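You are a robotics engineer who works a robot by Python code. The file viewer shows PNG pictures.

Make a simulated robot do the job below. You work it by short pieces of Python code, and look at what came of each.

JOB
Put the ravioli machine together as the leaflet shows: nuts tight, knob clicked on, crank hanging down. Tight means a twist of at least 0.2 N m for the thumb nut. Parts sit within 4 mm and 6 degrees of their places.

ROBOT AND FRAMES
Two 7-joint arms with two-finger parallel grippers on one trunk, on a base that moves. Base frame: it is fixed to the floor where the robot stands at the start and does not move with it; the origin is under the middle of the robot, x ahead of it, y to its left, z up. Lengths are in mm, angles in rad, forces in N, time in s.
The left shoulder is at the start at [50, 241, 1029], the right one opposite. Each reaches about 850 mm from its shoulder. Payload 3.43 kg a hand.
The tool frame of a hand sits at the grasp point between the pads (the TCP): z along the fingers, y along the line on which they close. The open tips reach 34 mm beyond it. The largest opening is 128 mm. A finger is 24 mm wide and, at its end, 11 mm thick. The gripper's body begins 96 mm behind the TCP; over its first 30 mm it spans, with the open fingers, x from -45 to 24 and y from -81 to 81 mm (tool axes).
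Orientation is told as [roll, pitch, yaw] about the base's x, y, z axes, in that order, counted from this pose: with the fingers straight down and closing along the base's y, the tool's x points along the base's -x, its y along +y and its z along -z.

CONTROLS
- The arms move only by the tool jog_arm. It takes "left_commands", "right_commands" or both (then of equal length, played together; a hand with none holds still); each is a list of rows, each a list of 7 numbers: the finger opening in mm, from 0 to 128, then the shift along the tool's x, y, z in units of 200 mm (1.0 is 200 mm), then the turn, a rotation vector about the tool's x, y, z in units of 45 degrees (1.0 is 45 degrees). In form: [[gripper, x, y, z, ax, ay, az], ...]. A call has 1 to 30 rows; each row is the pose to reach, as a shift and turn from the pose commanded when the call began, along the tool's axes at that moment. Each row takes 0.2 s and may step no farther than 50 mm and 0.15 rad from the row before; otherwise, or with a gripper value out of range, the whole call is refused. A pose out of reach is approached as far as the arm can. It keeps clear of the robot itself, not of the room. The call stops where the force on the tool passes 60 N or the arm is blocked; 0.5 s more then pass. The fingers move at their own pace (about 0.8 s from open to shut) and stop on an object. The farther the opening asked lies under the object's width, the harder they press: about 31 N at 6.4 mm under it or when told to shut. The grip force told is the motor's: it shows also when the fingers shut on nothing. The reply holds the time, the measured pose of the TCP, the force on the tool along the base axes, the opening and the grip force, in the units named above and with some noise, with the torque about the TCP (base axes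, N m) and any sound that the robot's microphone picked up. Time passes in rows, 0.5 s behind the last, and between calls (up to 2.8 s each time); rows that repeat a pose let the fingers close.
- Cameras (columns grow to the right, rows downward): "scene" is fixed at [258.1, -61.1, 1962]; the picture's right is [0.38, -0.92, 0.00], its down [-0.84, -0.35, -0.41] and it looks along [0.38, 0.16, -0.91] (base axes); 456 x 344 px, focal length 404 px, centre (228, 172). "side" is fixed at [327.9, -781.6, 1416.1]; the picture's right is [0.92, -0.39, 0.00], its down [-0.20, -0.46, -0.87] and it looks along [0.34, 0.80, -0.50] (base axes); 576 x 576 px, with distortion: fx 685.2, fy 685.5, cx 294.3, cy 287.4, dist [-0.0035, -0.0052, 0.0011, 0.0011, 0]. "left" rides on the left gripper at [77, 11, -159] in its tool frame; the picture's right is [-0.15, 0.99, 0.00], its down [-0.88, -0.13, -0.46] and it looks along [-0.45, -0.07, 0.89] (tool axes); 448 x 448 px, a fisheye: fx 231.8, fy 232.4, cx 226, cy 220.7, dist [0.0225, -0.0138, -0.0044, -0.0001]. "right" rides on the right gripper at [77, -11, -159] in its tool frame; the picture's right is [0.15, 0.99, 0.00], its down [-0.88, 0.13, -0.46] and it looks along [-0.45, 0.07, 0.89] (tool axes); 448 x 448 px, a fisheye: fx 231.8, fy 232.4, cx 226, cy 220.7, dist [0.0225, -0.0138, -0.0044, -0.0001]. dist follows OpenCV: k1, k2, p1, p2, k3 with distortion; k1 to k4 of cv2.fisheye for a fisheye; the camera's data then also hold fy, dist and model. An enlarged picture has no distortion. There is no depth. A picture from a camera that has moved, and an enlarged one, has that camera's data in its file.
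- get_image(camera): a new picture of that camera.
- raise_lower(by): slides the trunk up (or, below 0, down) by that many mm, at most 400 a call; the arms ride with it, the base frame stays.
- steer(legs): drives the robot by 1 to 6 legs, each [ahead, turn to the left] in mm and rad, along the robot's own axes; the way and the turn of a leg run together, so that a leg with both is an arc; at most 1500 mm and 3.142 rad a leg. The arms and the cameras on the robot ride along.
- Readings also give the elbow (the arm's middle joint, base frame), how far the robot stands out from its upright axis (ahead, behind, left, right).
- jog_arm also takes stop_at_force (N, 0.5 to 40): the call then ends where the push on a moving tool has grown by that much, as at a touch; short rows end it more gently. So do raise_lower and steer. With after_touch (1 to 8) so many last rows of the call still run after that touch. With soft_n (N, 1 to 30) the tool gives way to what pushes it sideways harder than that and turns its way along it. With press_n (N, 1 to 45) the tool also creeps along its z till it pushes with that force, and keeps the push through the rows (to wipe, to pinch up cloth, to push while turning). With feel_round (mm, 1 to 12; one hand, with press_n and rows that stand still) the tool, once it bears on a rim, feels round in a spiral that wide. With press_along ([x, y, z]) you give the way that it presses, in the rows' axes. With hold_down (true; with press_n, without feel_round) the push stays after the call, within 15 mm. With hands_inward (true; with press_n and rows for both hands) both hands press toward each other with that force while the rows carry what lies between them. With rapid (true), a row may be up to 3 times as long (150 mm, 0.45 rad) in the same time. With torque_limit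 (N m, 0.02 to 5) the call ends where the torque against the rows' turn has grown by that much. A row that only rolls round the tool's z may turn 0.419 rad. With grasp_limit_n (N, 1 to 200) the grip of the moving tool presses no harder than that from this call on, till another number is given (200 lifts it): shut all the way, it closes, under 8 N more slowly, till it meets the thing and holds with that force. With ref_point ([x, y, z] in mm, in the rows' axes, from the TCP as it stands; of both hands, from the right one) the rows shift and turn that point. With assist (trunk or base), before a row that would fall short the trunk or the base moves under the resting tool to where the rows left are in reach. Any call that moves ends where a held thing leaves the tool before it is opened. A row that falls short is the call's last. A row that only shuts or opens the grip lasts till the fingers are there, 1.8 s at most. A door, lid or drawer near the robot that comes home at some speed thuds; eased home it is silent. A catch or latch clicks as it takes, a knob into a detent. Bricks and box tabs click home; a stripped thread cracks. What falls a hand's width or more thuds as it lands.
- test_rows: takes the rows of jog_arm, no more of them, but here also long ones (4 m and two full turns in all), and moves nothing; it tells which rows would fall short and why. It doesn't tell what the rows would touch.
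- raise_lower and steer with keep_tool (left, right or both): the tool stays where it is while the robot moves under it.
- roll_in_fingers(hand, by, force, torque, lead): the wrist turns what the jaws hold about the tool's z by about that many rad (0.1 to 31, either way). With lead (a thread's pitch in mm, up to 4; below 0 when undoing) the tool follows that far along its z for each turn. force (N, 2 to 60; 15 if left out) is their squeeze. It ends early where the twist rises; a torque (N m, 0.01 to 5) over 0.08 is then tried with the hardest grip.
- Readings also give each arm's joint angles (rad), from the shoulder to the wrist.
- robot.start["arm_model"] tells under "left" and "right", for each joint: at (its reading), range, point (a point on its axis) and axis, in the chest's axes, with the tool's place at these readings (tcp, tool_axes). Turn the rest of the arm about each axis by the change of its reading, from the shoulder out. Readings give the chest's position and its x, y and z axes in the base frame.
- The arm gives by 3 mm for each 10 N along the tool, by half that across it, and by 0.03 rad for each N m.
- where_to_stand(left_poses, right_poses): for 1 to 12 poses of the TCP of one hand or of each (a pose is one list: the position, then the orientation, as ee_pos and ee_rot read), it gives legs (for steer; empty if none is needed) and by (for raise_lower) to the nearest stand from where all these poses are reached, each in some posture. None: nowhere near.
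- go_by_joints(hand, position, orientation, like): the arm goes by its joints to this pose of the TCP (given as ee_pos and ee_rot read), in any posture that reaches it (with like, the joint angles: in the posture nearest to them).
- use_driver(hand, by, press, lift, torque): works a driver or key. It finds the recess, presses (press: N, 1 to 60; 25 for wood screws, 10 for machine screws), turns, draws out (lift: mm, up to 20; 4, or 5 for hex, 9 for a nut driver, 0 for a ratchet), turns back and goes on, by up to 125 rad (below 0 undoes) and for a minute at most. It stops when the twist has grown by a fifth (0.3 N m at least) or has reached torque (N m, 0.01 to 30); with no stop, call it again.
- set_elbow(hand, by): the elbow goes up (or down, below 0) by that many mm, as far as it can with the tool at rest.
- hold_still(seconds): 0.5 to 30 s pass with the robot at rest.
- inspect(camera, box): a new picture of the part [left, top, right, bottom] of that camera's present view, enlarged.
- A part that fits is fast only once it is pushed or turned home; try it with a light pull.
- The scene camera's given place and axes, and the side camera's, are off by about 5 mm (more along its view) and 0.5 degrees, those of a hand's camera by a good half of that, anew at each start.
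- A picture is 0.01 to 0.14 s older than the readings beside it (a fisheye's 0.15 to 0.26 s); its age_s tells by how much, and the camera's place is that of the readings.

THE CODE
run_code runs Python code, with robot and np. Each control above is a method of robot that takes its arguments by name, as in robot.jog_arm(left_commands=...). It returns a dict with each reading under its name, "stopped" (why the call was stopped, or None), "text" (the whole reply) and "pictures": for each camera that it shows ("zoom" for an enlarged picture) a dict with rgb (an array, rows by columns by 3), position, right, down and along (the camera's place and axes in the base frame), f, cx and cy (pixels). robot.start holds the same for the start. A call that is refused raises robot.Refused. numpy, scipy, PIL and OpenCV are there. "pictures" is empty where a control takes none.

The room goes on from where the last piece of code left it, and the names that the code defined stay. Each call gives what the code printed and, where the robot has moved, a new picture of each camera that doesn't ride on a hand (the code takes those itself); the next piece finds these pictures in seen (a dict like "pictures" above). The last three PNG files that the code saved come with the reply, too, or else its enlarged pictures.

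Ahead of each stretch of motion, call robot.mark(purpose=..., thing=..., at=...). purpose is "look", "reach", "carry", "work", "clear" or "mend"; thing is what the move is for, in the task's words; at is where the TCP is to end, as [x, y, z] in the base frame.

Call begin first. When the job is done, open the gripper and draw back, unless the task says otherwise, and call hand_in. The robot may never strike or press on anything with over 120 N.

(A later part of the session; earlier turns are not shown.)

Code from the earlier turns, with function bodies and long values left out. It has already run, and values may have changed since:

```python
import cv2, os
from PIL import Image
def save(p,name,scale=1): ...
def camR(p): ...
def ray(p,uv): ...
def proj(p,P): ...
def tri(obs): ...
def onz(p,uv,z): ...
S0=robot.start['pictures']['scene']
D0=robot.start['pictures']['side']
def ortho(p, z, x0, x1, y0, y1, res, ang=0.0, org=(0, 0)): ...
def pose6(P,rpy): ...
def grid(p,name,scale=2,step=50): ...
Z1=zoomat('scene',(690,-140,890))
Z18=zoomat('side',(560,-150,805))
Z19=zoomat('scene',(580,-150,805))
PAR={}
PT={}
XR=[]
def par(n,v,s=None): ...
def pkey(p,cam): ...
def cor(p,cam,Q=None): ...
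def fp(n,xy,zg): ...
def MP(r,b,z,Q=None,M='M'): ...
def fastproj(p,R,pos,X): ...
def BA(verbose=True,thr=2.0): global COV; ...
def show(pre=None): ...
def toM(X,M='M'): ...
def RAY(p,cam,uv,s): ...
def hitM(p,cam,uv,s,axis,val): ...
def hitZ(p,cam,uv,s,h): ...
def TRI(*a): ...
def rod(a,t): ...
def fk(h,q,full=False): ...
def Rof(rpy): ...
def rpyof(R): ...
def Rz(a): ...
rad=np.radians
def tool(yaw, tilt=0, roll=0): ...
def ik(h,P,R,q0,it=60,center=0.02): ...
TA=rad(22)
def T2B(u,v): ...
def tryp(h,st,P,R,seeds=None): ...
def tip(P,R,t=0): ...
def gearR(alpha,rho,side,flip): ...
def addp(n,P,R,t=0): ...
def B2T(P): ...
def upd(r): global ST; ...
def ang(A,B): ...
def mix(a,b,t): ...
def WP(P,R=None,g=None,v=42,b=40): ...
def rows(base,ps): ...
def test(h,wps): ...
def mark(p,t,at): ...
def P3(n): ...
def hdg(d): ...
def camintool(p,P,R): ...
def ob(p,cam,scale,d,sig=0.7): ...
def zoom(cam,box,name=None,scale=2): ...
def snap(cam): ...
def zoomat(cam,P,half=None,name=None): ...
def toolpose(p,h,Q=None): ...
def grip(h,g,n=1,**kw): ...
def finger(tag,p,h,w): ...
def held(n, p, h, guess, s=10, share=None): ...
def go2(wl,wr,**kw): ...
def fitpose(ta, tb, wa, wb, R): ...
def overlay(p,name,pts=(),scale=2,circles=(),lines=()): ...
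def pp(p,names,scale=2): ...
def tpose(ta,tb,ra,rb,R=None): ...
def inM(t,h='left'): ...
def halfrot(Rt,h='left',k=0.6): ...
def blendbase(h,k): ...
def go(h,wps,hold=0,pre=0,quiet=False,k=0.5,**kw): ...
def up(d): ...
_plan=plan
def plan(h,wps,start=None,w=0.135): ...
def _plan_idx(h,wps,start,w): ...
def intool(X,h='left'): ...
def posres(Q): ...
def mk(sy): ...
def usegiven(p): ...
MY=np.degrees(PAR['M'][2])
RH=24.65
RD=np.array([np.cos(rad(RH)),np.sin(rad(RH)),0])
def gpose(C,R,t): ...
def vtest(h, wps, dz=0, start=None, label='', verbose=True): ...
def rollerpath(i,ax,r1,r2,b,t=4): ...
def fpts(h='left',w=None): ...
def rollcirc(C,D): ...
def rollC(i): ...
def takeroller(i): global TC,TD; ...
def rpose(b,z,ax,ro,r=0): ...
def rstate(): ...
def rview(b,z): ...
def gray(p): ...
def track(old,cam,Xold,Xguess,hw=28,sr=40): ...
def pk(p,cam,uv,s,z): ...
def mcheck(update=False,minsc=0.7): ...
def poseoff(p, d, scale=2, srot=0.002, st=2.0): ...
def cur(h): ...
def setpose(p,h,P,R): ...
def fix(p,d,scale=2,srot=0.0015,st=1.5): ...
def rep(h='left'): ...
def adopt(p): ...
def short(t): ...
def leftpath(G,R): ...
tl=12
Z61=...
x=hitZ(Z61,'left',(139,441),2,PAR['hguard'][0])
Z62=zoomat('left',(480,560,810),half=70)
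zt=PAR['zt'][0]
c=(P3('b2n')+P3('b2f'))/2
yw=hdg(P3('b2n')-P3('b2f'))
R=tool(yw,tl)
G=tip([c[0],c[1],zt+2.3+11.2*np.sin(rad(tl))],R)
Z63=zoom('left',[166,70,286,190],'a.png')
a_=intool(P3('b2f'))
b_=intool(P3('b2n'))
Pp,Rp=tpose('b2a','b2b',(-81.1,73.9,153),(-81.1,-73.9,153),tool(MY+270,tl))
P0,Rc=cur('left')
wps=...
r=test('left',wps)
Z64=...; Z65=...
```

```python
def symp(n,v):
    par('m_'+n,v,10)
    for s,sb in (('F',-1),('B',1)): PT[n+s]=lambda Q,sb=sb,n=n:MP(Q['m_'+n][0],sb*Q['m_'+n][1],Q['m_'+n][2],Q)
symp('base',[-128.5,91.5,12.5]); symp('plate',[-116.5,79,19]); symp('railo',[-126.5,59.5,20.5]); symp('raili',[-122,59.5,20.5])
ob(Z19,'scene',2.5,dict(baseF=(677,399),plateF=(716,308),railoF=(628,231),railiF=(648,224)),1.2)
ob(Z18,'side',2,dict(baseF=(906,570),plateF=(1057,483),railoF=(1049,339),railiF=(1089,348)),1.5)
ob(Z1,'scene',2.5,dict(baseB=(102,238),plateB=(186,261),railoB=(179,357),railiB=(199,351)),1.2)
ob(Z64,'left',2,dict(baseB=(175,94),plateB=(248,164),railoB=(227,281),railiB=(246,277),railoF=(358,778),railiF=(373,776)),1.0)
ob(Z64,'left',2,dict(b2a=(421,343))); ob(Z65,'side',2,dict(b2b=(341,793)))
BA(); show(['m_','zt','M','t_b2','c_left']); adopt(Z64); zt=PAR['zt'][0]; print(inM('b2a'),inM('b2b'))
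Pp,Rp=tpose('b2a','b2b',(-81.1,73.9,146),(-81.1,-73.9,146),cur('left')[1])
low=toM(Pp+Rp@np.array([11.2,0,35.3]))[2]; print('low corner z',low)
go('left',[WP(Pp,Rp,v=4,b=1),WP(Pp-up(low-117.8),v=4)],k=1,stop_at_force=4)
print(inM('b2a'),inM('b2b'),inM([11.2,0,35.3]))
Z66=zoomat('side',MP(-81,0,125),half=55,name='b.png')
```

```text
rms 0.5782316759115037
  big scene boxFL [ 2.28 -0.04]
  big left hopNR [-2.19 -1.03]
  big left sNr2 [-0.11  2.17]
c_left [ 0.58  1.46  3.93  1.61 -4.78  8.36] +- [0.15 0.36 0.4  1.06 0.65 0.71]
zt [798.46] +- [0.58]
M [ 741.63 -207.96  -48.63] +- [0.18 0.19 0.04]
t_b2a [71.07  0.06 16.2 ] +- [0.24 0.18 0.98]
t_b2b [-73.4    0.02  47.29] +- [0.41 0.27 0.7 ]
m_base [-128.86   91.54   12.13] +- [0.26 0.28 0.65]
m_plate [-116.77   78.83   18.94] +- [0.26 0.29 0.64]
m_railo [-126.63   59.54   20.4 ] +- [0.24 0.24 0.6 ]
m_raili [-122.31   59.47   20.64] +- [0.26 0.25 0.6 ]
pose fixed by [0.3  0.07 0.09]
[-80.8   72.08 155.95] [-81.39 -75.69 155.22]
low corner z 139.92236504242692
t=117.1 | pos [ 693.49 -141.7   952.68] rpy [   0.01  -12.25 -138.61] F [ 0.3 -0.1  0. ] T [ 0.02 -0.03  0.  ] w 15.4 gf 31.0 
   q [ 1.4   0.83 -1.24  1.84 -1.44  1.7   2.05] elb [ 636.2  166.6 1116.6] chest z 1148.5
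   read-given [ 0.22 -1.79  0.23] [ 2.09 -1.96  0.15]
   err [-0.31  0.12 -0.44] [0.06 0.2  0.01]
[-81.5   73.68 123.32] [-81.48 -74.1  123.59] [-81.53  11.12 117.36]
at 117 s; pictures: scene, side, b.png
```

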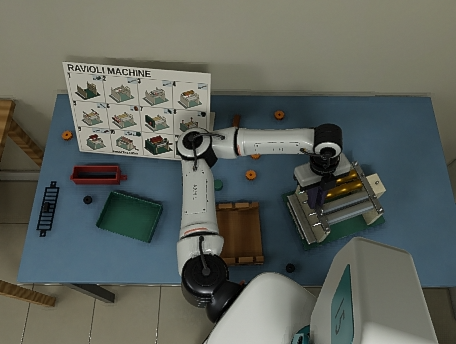

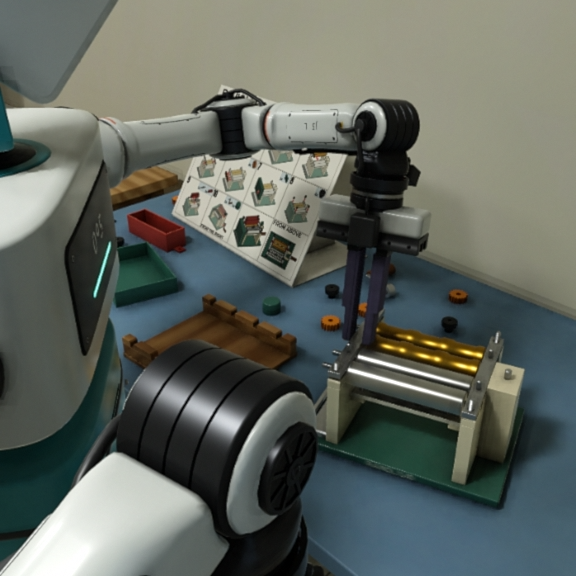

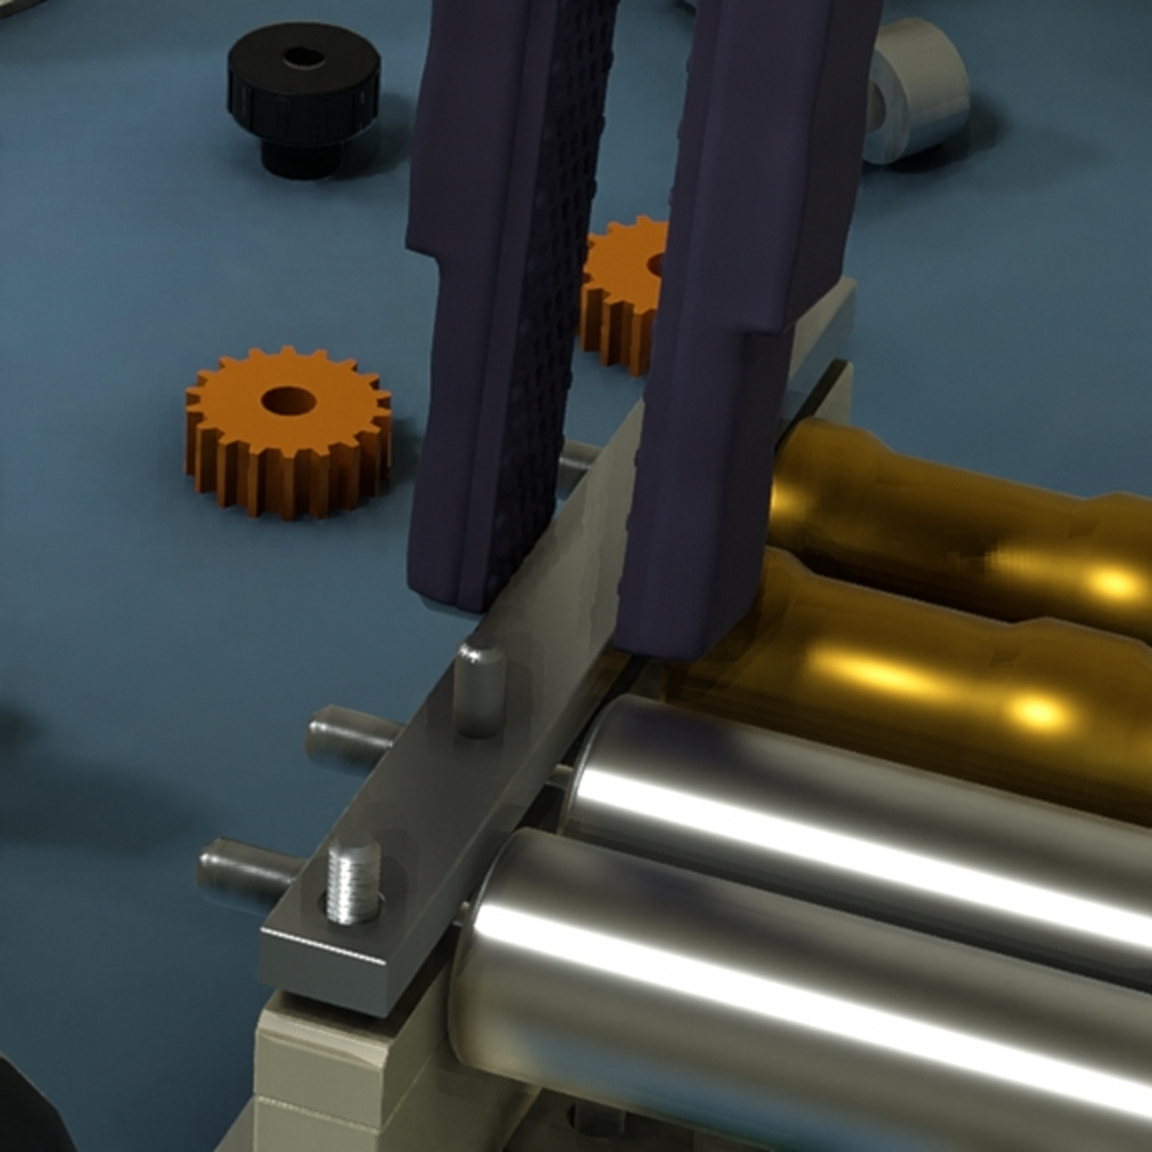

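```python
ER=MP(1,0,0)-MP(0,0,0); EB=MP(0,1,0)-MP(0,0,0); MY=np.degrees(PAR['M'][2])
Z67=zoomat('scene',(655,672,810),name='a.png')
AL=35
def gearpick(X,head,l0=2,h0=2.1):
    R=tool(head+180,-AL); f=np.array([np.cos(rad(head)),np.sin(rad(head)),0])
    corner=np.array([X[0],X[1],zt+h0])-f*l0
    return corner-R@np.array([-11.8,0,35.2]),R
def gearins(b,r,z=104.3,rho=66,TG_=None,TA_=None):
    R=gearR(AL,rho,1,-1); TG_=TG if TG_ is None else TG_; TA_=TAx if TA_ is None else TA_
    return fitpose(TG_+TA_*10,TG_-TA_*10,MP(r+10,b,z),MP(r-10,b,z),R)
P0,Rc=cur('left')
for n,X,head,b in [('g1',P3('gear1'),-35,49.9),('g2',P3('gear2'),0,18.9),('g3',P3('gear3'),0,-18.9),('g4',np.array([655,672,810.]),55,-49.9)]:
    G,R=gearpick(X,head); TG=R.T@(np.array([X[0],X[1],zt+5.75])-G); TAx=R.T@np.array([0,0,-1.])
    Pi,Ri=gearins(b,-130); Pe,_=gearins(b,-95)
    pre=[WP(P0+up(50))]+([WP([620,250,980],tool(225,-20))] if n=='g4' else [])
    w=pre+[WP(G+up(110),R),WP(G),WP(G+up(90))]+([WP([600,250,950],tool(190,-50))] if n=='g4' else [])+[WP(Pi-ER*30+up(20),Ri),WP(Pi),WP(Pe)]
    print(n,X,'turn',np.degrees(ang(R,Ri)).round(),short(vtest('left',w,0,verbose=False)))
print(TG,TAx,Pi,Ri)
```

```text
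g1 [752.79  61.29 809.96] turn 144.0 OK
g2 [827.77  73.03 809.96] turn 168.0 OK
g3 [995.52  49.4  809.96] turn 168.0 OK
g4 [655. 672. 810.] turn 154.0 (row 6: joint 2, 5 at its end (1 is at the shoulder); short by 110.0 mm and 0.227 rad; another 
[-8.07 -0.   33.36] [-0.57  0.    0.82] [ 605.73 -111.85  907.85] [[-0.94  0.31  0.15]
 [-0.06  0.27 -0.96]
 [-0.33 -0.91 -0.23]]
at 117 s; pictures: scene, side, a.png
```

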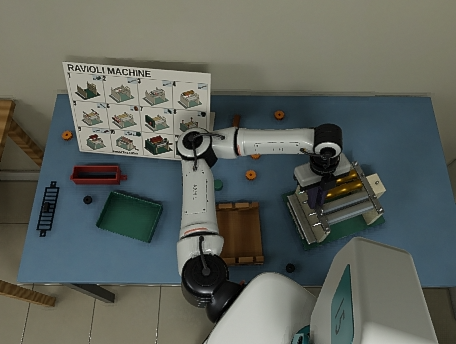

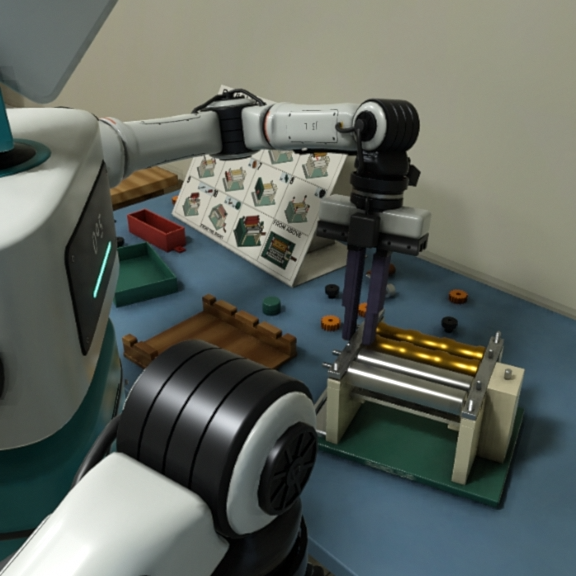

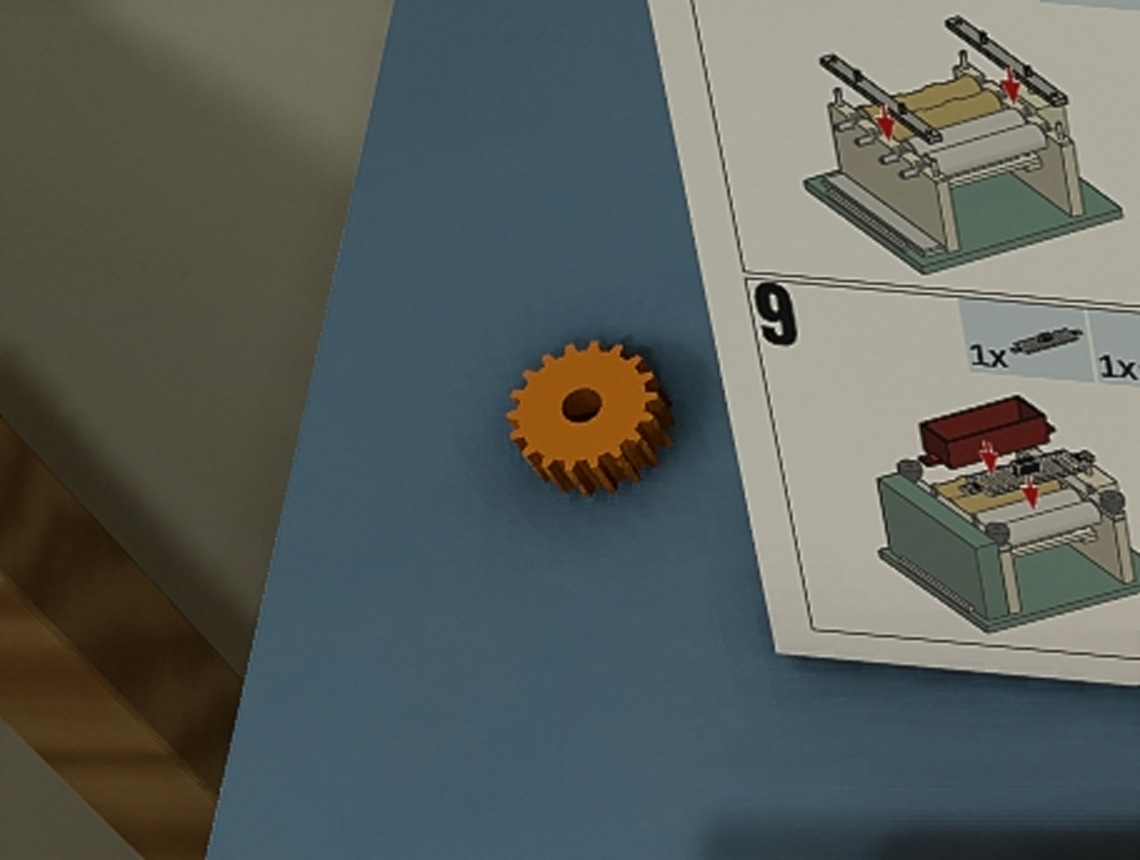

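```python
S0['cam']='scene'; D0['cam']='side'
La=zoom('scene',[55,55,220,170]); Lb=zoom('side',[165,80,365,290])
LF=[TRI((La,'scene',a,2),(Lb,'side',b,2))[0] for a,b in [((40,63),(337,27)),((861,129),(1088,270)),((849,621),(724,1128)),((136,557),(65,735))]]
print(np.array(LF))
x=hitZ(Z67,'scene',(582,405),2.5,PAR['hgear'][0]); fp('gear4',x[:2],'hgear'); ob(Z67,'scene',2.5,dict(gear4=(582,405))); print(x)
def sdbox(P,c,Rb,hs):
    q=np.abs((P-c)@Rb)-hs; return np.linalg.norm(np.maximum(q,0),axis=-1)+np.minimum(q.max(-1),0)
def mbox(r0,r1,b0,b1,z0,z1): return (MP((r0+r1)/2,(b0+b1)/2,(z0+z1)/2),Rz(PAR['M'][2]),np.array([r1-r0,b1-b0,z1-z0])/2)
e1=LF[2]-LF[3]; e1/=np.linalg.norm(e1); e2=LF[0]-LF[3]; e2-=e1*(e1@e2); hh=np.linalg.norm(e2); e2/=hh
OB={'leaflet':(np.mean(LF,0),np.array([e1,e2,np.cross(e1,e2)]).T,np.array([np.linalg.norm(LF[2]-LF[3])/2,hh/2,3])),
 'frame':mbox(-89,89,-83,83,0,134),'gearbox':mbox(89,123,-28,28,0,132),'baseplate':mbox(-129,129,-92,92,0,21),'shafts':mbox(-108,-89,-54,54,100,108),
 'rack':((P3('t1')+P3('t4'))/2*[1,1,0]+RD*107+up(zt+18),Rz(rad(RH)),np.array([90,98,19])),
 'wall':(np.r_[T2B(1130,0),1000],Rz(TA),np.array([100,2000,1000])),'table':(np.r_[T2B(710,-170),zt-20],Rz(TA),np.array([320,640,20])),
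 'hopper':(np.array([566,505,zt+20]),Rz(rad(22)),np.array([23,88,20])),'cover':(np.array([486,349,zt+15]),Rz(rad(5.8)),np.array([57,83,16])),
 'small':(np.array([800,140,zt+11]),Rz(rad(0)),np.array([140,25,11]))}
def handpts(w):
    p=[]
    for s in (1,-1):
        p+=[(x,s*(w/2+6),z,6) for x in (-6,6) for z in (28,10,-10)]+[(x,s*(w/2+9),z,9) for x in (-4,4) for z in (-30,-55,-80)]
    p+=[(x,y,z,8) for x in (-16,16) for y in (-68,-34,0,34,68) for z in (-104,-130,-152)]+[(-30,0,-110,16),(-30,0,-140,16),(85,11,-168,28),(45,5,-185,12)]+[(0,0,z,50) for z in (-185,-236,-255)]
    return np.array(p,float)
def clear(h,wps,extra=(),skip=(),start=None,w=None,fine=True):
    ps=_plan(h,[{**q,'v':min(q['v'],15)} for q in wps],start,0.05); out={}
    for i,(P,R,g) in enumerate(ps):
        hp=handpts(w or g)
        if len(extra): hp=np.vstack([hp,extra])
        W=P+hp[:,:3]@R.T
        for n,b in OB.items():
            if n in skip: continue
            d=sdbox(W,*b)-hp[:,3]; j=d.argmin()
            if n not in out or d[j]<out[n][0]: out[n]=(round(float(d[j]),1),round(i/len(ps),2),tuple(hp[j,:3].round().astype(int).tolist()))
    print('  clearance',{n:v for n,v in out.items() if v[0]<35})
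G,R=gearpick(P3('gear1'),-40); TG=R.T@(P3('gear1')*[1,1,0]+up(zt+5.75)-G); TAx=R.T@np.array([0,0,-1.])
wps=[WP(P0+up(45),v=25,b=20),WP(G+up(135)+[-30,-20,0],R,44,b=60),WP(G+up(35),v=22)]
test('left',wps+[WP(G)]); clear('left',wps+[WP(G)])
Pi,Ri=gearins(49.9,-128); Pe,_=gearins(49.9,-95)
w2=[WP(G+up(70),v=30,b=30),WP(Pi-ER*25+up(25),Ri,b=15),WP(Pi,v=12),WP(Pe)]
clear('left',w2,extra=[(*TG,16)],start=(G,R),w=31)
for b in (18.9,-18.9,-49.9):
    clear('left',[WP(*gearins(b,-95))],start=gearins(b,-150),w=31)
```

```text
[[ 770.12  647.05 1063.18]
 [ 888.6   244.56 1062.68]
 [ 743.93  201.97  804.12]
 [ 626.63  606.9   802.73]]
[660.92 672.37 809.96]
18 rows: every row is in reach
  clearance {'frame': (-6.2, 0.0, (6, -6, 28)), 'shafts': (19.9, 0.0, (6, -6, 28)), 'table': (5.3, 0.98, (-6, 28, 28)), 'small': (19.1, 0.98, (-6, -28, 10))}
  clearance {'frame': (-10.0, 0.98, (-8, 0, 33)), 'shafts': (-19.7, 0.98, (-8, 0, 33)), 'table': (-2.1, 0.0, (-8, 0, 33)), 'small': (26.2, 0.0, (-6, -22, 10))}
  clearance {'frame': (5.6, 0.8, (-6, 22, 28)), 'shafts': (6.5, 0.8, (6, -22, 28)), 'rack': (21.2, 0.0, (16, 68, -104))}
  clearance {'frame': (5.6, 0.8, (-6, 22, 28)), 'shafts': (6.5, 0.8, (6, -22, 28)), 'rack': (21.2, 0.0, (16, 68, -104))}
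  clearance {'frame': (5.6, 0.8, (-6, -22, 28)), 'shafts': (6.9, 0.8, (-6, 22, 10)), 'rack': (21.2, 0.0, (16, 68, -104))}
at 117 s; pictures: scene, side, 395_zoom.png, 396_zoom.png
```

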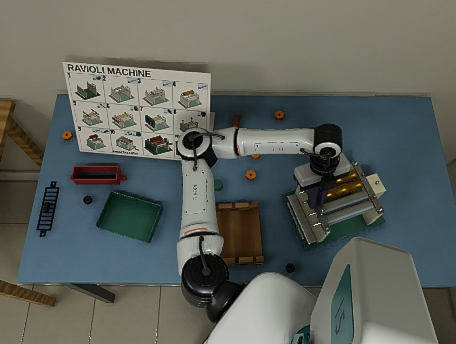

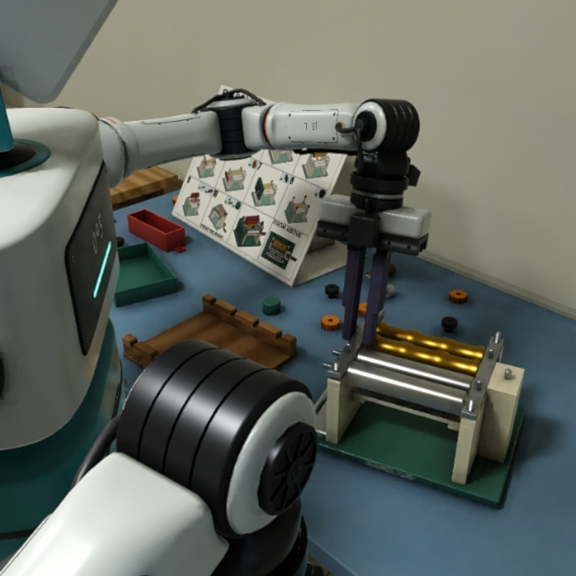

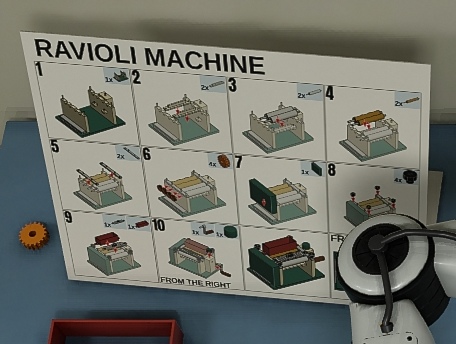

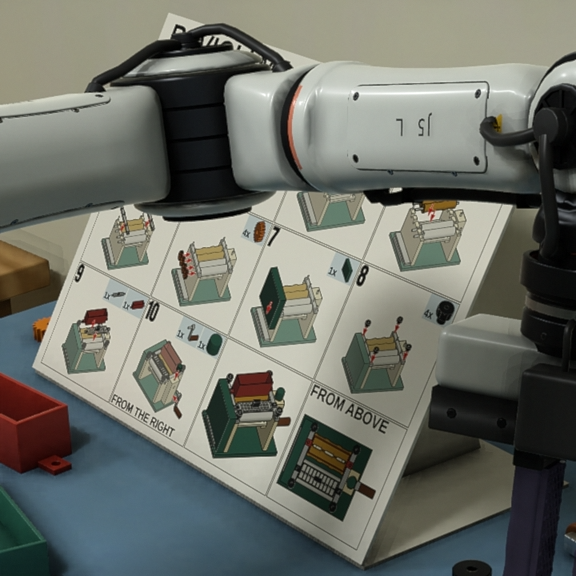

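```python
mark('clear','second cap bar',P0+up(45))
grip('left',21)
mark('reach','first gear',G)
go('left',[WP(P0+up(45),v=25,b=20),WP(G+up(135)+[-30,-20,0],R,44,b=60),WP(G+up(28),v=20)],k=1,hold=1)
def gearcirc(C,A): return [(C-A*5.75,A,4.35),(C-A*5.75,A,16.3)]
Z68=zoomat('left',P3('gear1'),half=45); overlay(Z68,'a.png',['gear1']); pp(Z68,['gear1'])
Z69=zoomat('side',MP(-81,0,120),half=55,name='b.png')
```

```text
t=117.9 | pos [ 693.   -141.68  952.47] rpy [   0.06  -12.34 -138.65] F [-2.6 -0.1  2.8] T [ 0.04  0.03 -0.03] w 21.4 gf 0.1 
   q [ 1.4   0.83 -1.24  1.84 -1.44  1.7   2.05] elb [ 631.9  166.6 1115.7] chest z 1148.4
   read-given [ 0.2  -1.84  0.25] [-0.64 -1.38  0.11]
t=122.1 | pos [744.12  69.59 863.04] rpy [ -0.15  35.16 140.07] F [-0.6 -0.7 -0.3] T [-0.02 -0.01  0.  ] w 44.4 gf 0.1 
   q [ 1.06  1.75 -1.44  2.16 -1.77  0.6   0.09] elb [ 420.2  330.3 1162.5] chest z 1145.2
   read-given [-1.24 -0.78  0.73] [-0.95 -1.81  0.9 ]
   err [ 0.93  0.25 -1.12] [-0.01 -0.2   0.15]
{'gear1': (440, 449)}
at 122 s; pictures: scene, side, a.png, b.png
```

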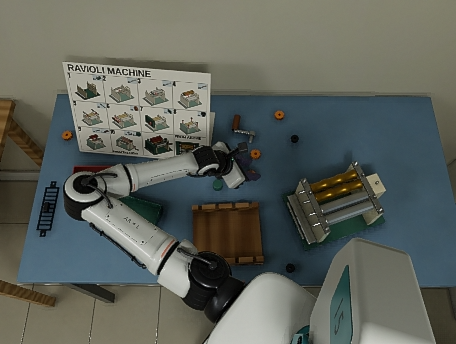

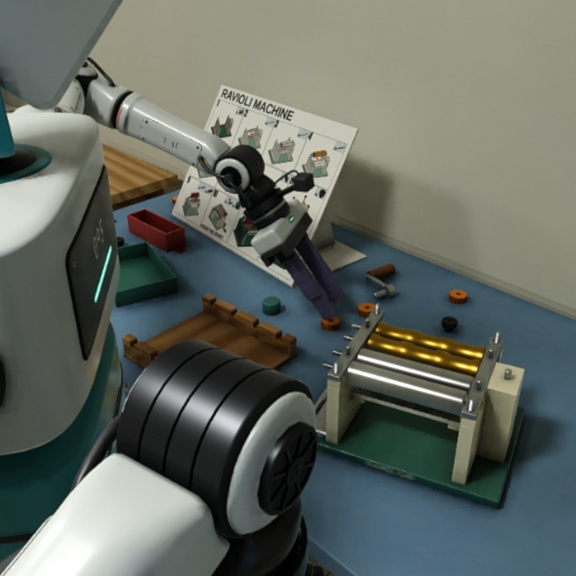

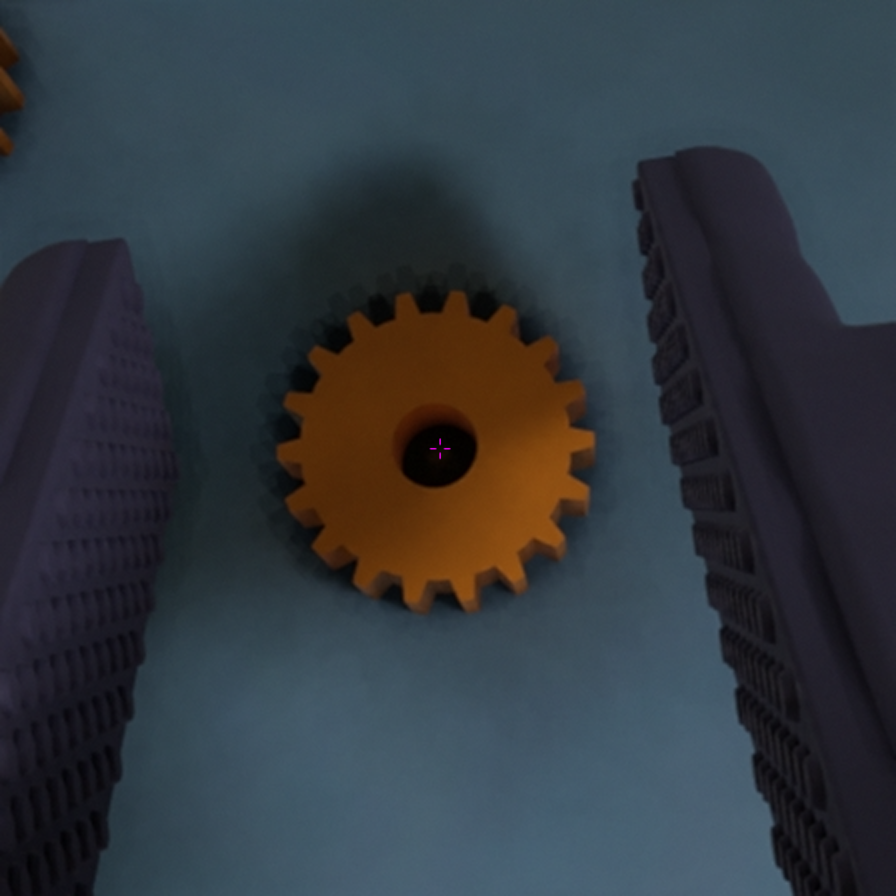

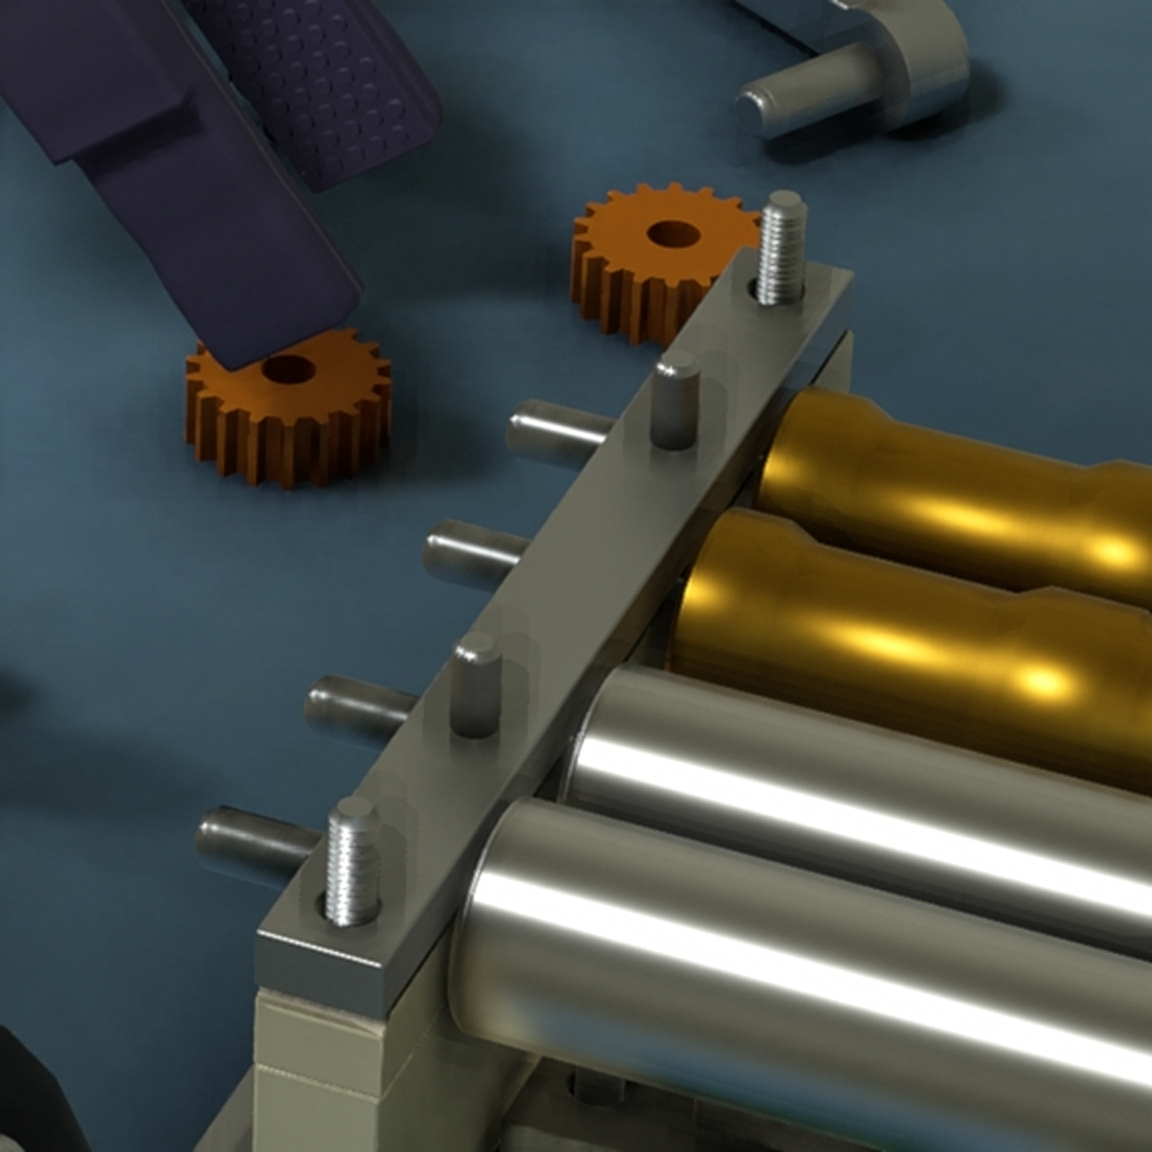

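```python
print([(proj(cor(Z69,'side'),X)*2).round() for X in fpts()])
fix(Z68,[('gear1',(435,446))])
go('left',[WP(G,R,v=12)],k=1)
grip('left',0)
Z70=zoomat('left',P3('gear1'),half=45); overlay(Z70,'a.png',['gear1']); pp(Z70,['gear1'])
Z71=zoomat('side',P3('gear1'),half=48); overlay(Z71,'b.png',['gear1']+fpts())
```

```text
[array([367., 287.]), array([435., 136.]), array([248., 341.]), array([319., 190.])]
pose fixed by [-0.55 -0.14 -0.09] rot [-0.03  0.12 -0.02] res [0.05 0.03]
t=123.2 | pos [743.73  68.68 838.57] rpy [ -0.27  35.22 140.06] F [ 0.5 -0.1 -0.5] T [-0.02  0.01 -0.05] w 44.4 gf 0.0 
   q [ 1.02  1.72 -1.48  2.14 -1.85  0.53  0.14] elb [ 434.   331.1 1158.5] chest z 1145.1
   read-given [-1.67 -1.16  0.06] [ 0.01 -0.47  0.88]
   err [ 0.54 -0.66  2.41] [ 0.03 -0.31  0.22]
t=124.3 | pos [743.62  68.69 838.42] rpy [ -0.27  35.22 140.07] F [-0.5 -0.7  0.5] T [0.02 0.01 0.  ] w 28.7 gf 30.5 
   q [ 1.02  1.71 -1.48  2.14 -1.85  0.53  0.14] elb [ 434.   331.1 1158.5] chest z 1145.1
   read-given [-1.64 -1.19  0.17] [-0.11 -0.65  0.77]
{'gear1': (452, 456)}
at 124 s; pictures: scene, side, a.png, b.png
```

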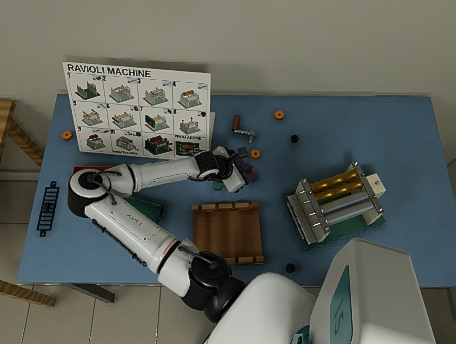

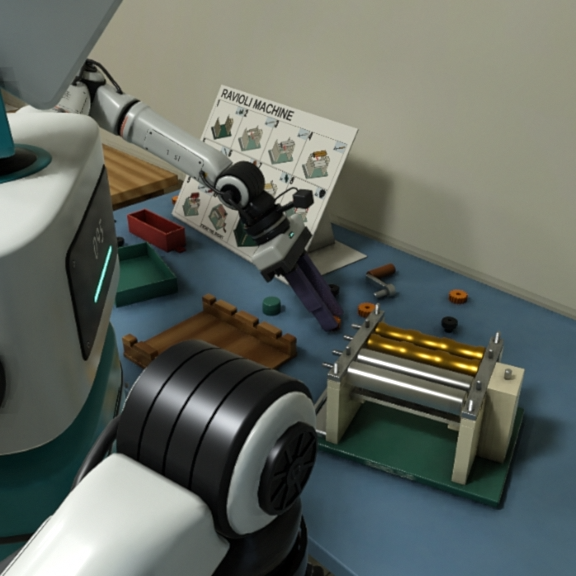

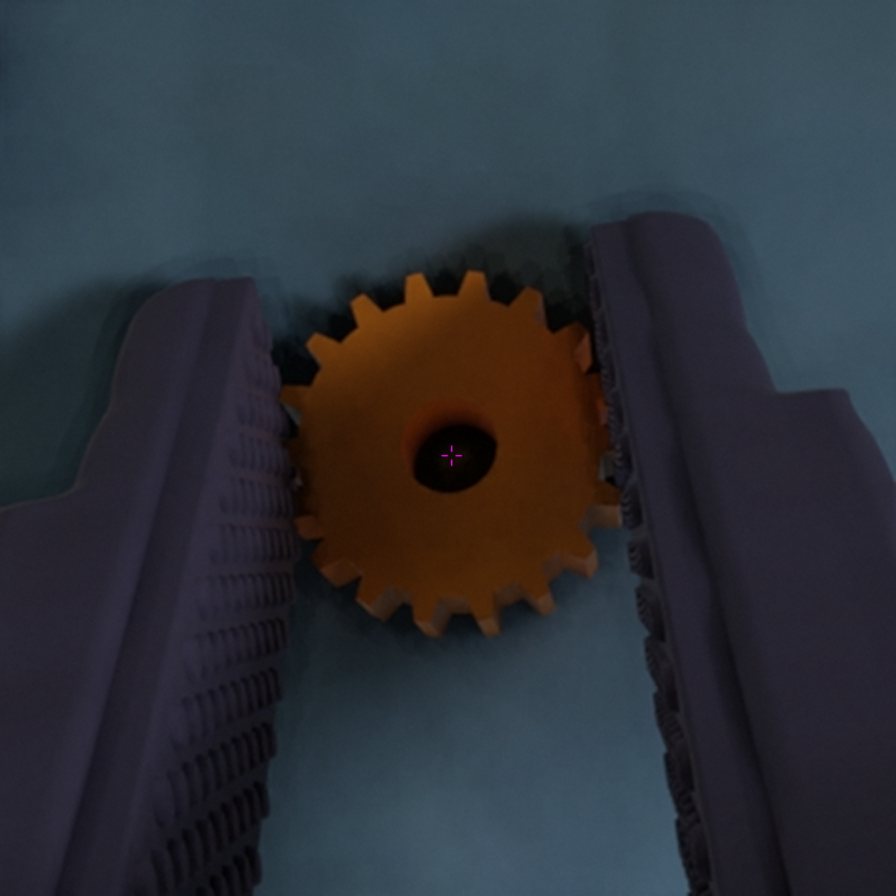

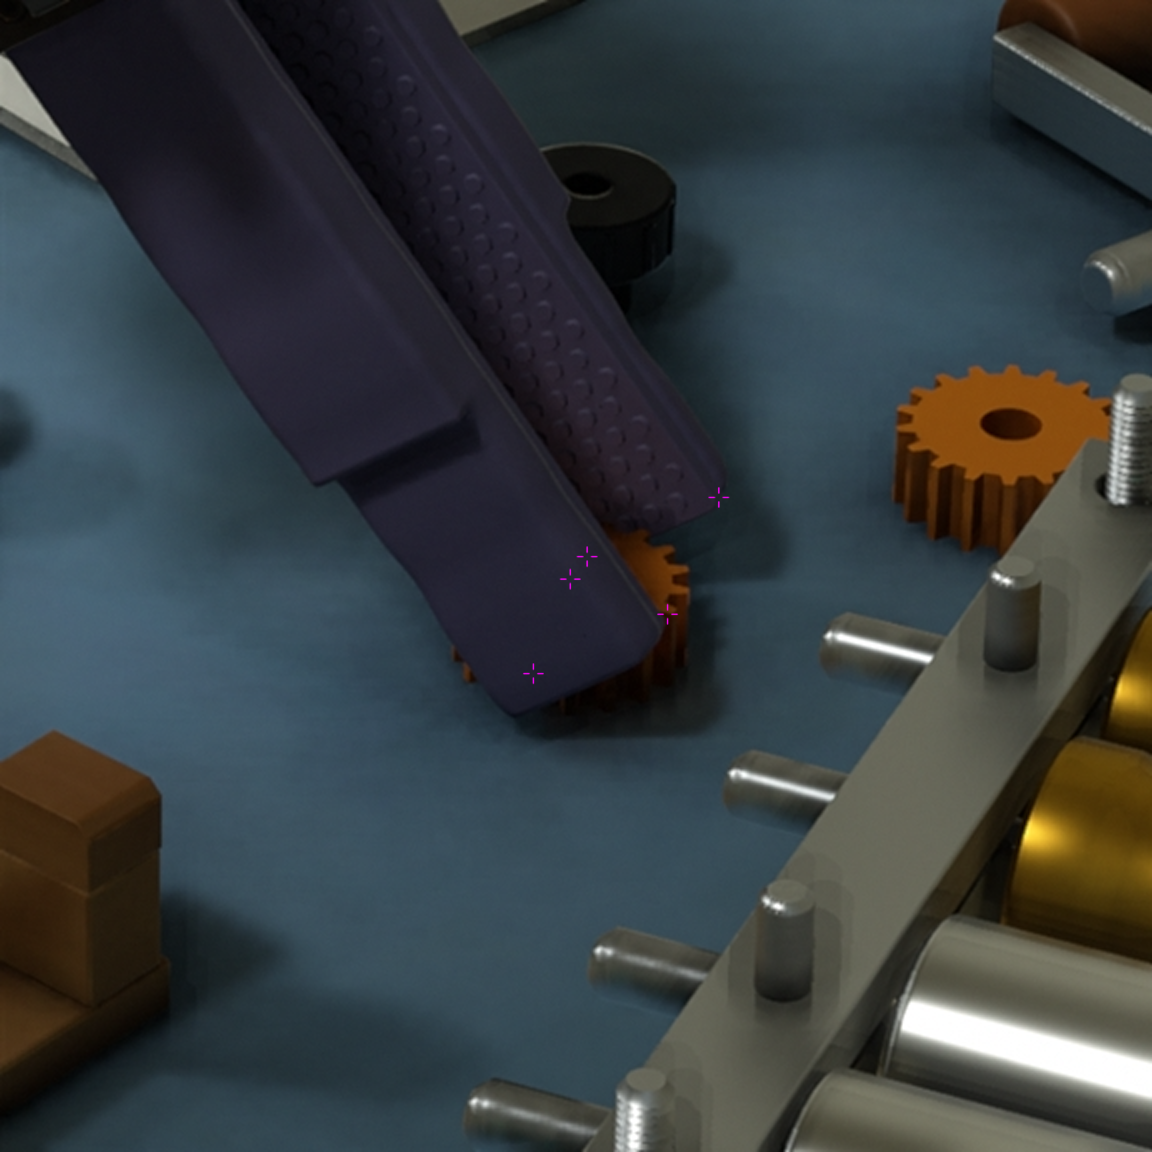

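```python
def takegear(p,uv):
    global TG,TAx
    top=hitZ(p,'left',uv,2,PAR['hgear'][0]); TAx=cur('left')[1].T@np.array([0,0,-1.]); TG=intool(top)+TAx*5.75; print('gear in tool',TG,TAx)
def gstate(): print('gear centre',inM(TG),'axis',toM(cur('left')[0]+cur('left')[1]@TAx)-toM(cur('left')[0]))
def gview(b):
    P,R=cur('left'); C=P+R@TG; Ax=R@TAx; cs=[(C-Ax*5.75,Ax,4.35),(C+Ax*5.75,Ax,4.35),(C-Ax*5.75,Ax,16.3)]
    tips=[MP(-107.3,x,104.3) for x in (49.9,18.9,-18.9,-49.9)]
    A=zoomat('left',(C+MP(-107,b,104))/2,half=50); overlay(A,'a.png',pts=tips+['studBL','studFL'],circles=cs)
    B=zoomat('side',(C+MP(-107,b,104))/2,half=48); overlay(B,'b.png',pts=tips,circles=cs)
    print('hand: top',(proj(cor(A,'left'),C-Ax*5.75)*2).round(),'bottom',(proj(cor(A,'left'),C+Ax*5.75)*2).round(),'tips',[(proj(cor(A,'left'),t)*2).round() for t in tips])
    print('side: inner face',(proj(cor(B,'side'),C+Ax*5.75)*2).round(),'outer',(proj(cor(B,'side'),C-Ax*5.75)*2).round())
    return A,B
takegear(Z70,(451,446))
Pi,Ri=gearins(49.9,-124); P0,Rc=cur('left')
w2=[WP(P0+up(70),v=30,b=30),WP(Pi-ER*25+up(20),Ri,b=15),WP(Pi,v=10)]
r=test('left',w2+[WP(Pi+ER*30)]); clear('left',w2,extra=[(*TG,16)])
if 'short' not in r['text']:
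    mark('carry','first gear',Pi+ER*29)
    go('left',w2,hold=1); gstate(); A,B=gview(49.9)
```

```text
gear in tool [-9.36  0.01 35.26] [-0.58  0.    0.82]
23 rows: every row is in reach
  clearance {'frame': (19.0, 0.98, (-9, 0, 35)), 'shafts': (0.0, 0.98, (-9, 0, 35)), 'rack': (34.6, 0.98, (16, 68, -104)), 'table': (-2.0, 0.0, (-9, 0, 35))}
t=129.4 | pos [683.4  -48.45 908.3 ] rpy [-75.75 -19.26   3.63] F [0.5 0.  0.3] T [ 0.03  0.01 -0.01] w 28.7 gf 30.8 
   q [-0.26  1.66 -0.47  1.94 -2.88 -0.75 -1.14] elb [ 471.8  318.  1162.2] chest z 1147.1
   read-given [-0.19 -0.7   0.19] [-1.52  3.13 -2.55]
   err [0.15 0.12 0.5 ] [ 0.    0.28 -0.01]
gear centre [-124.01   50.07  104.73] axis [ 1. -0. -0.]
hand: top [432. 429.] bottom [441. 451.] tips [array([451., 466.]), array([312., 242.]), array([151., -19.]), array([  25., -223.])]
side: inner face [555. 565.] outer [462. 541.]
at 129 s; pictures: scene, side, a.png, b.png
```

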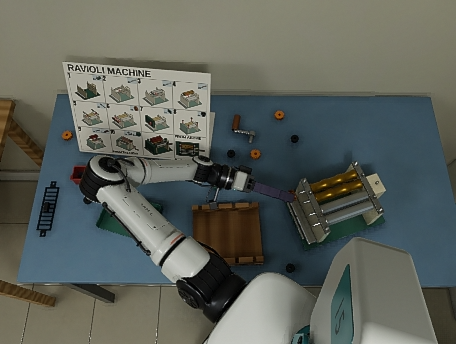

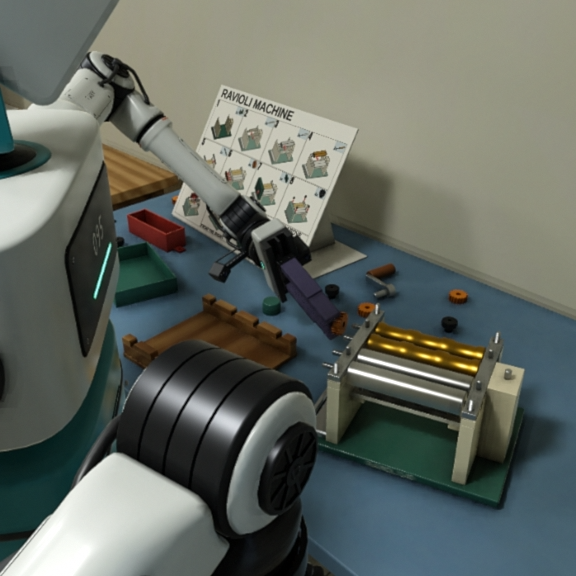

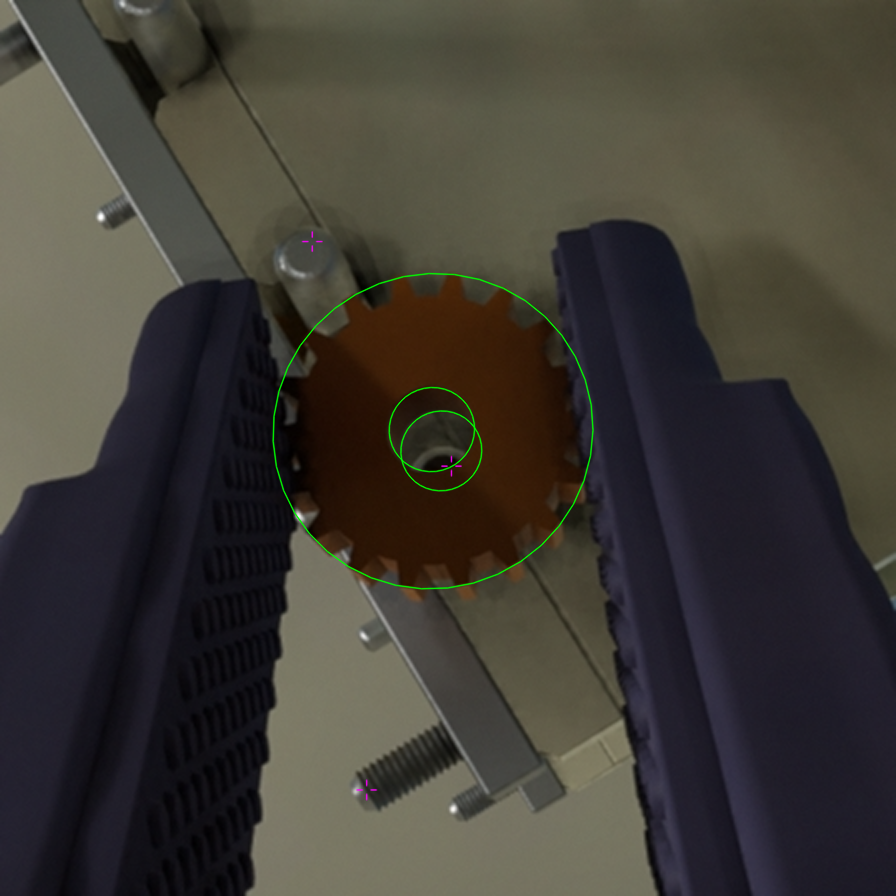

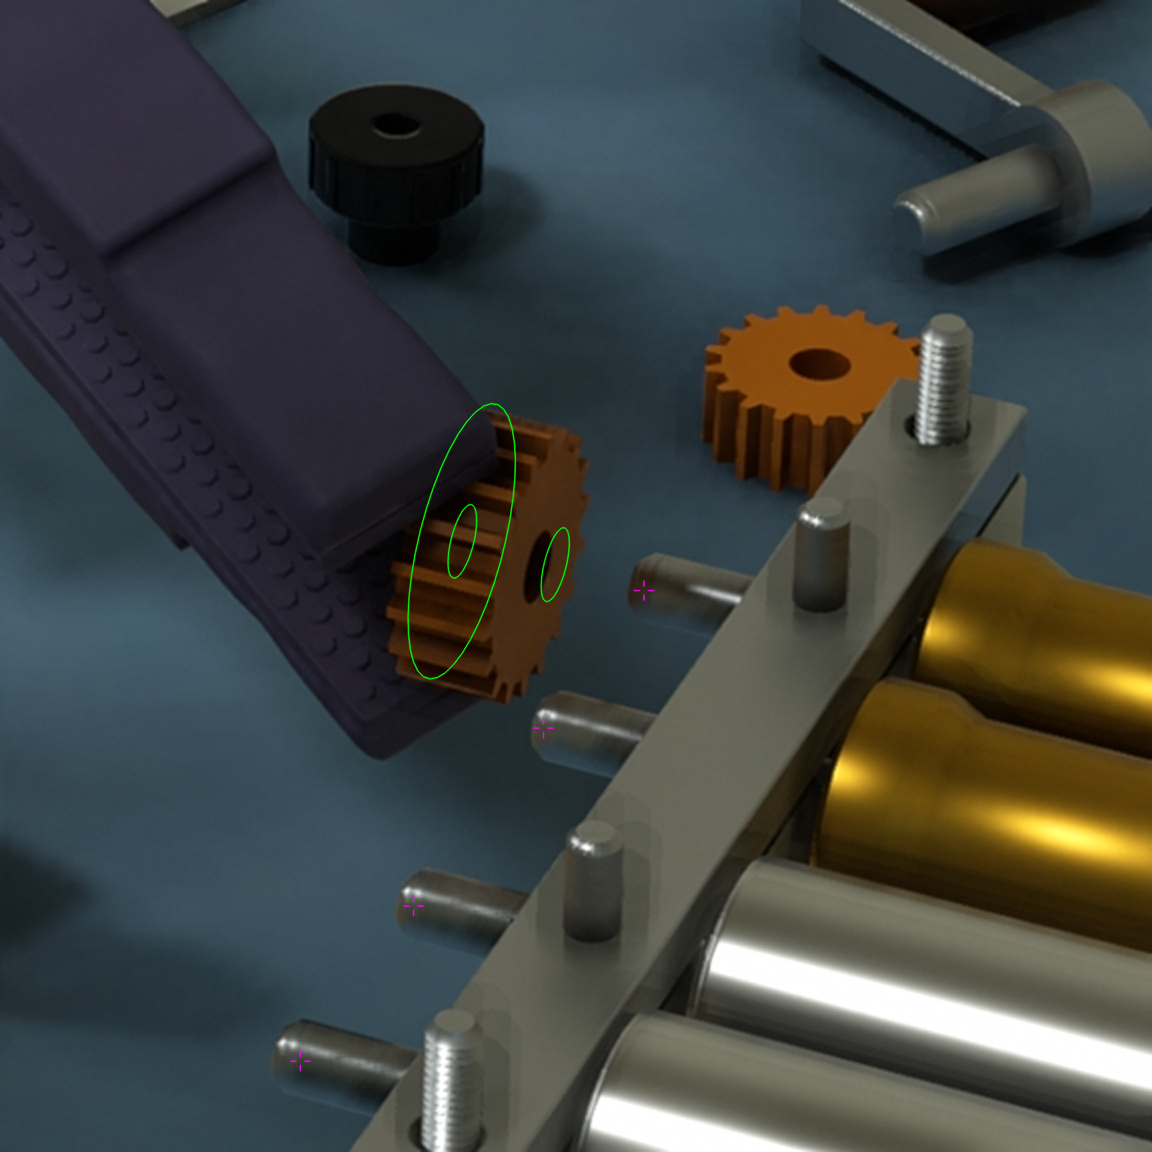

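```python
gstate()
A,B=gview(49.9)
print(TG,TAx,AL)
Image.fromarray(cv2.resize(snap('left')['rgb'],None,fx=2,fy=2,interpolation=cv2.INTER_CUBIC)).save('c.png')
```

```text
gear centre [-124.01   50.07  104.73] axis [ 1. -0. -0.]
hand: top [432. 429.] bottom [441. 451.] tips [array([451., 466.]), array([312., 242.]), array([151., -19.]), array([  25., -223.])]
side: inner face [555. 565.] outer [462. 541.]
[-9.36  0.01 35.26] [-0.58  0.    0.82] 35
at 129 s; pictures: a.png, b.png, c.png
```

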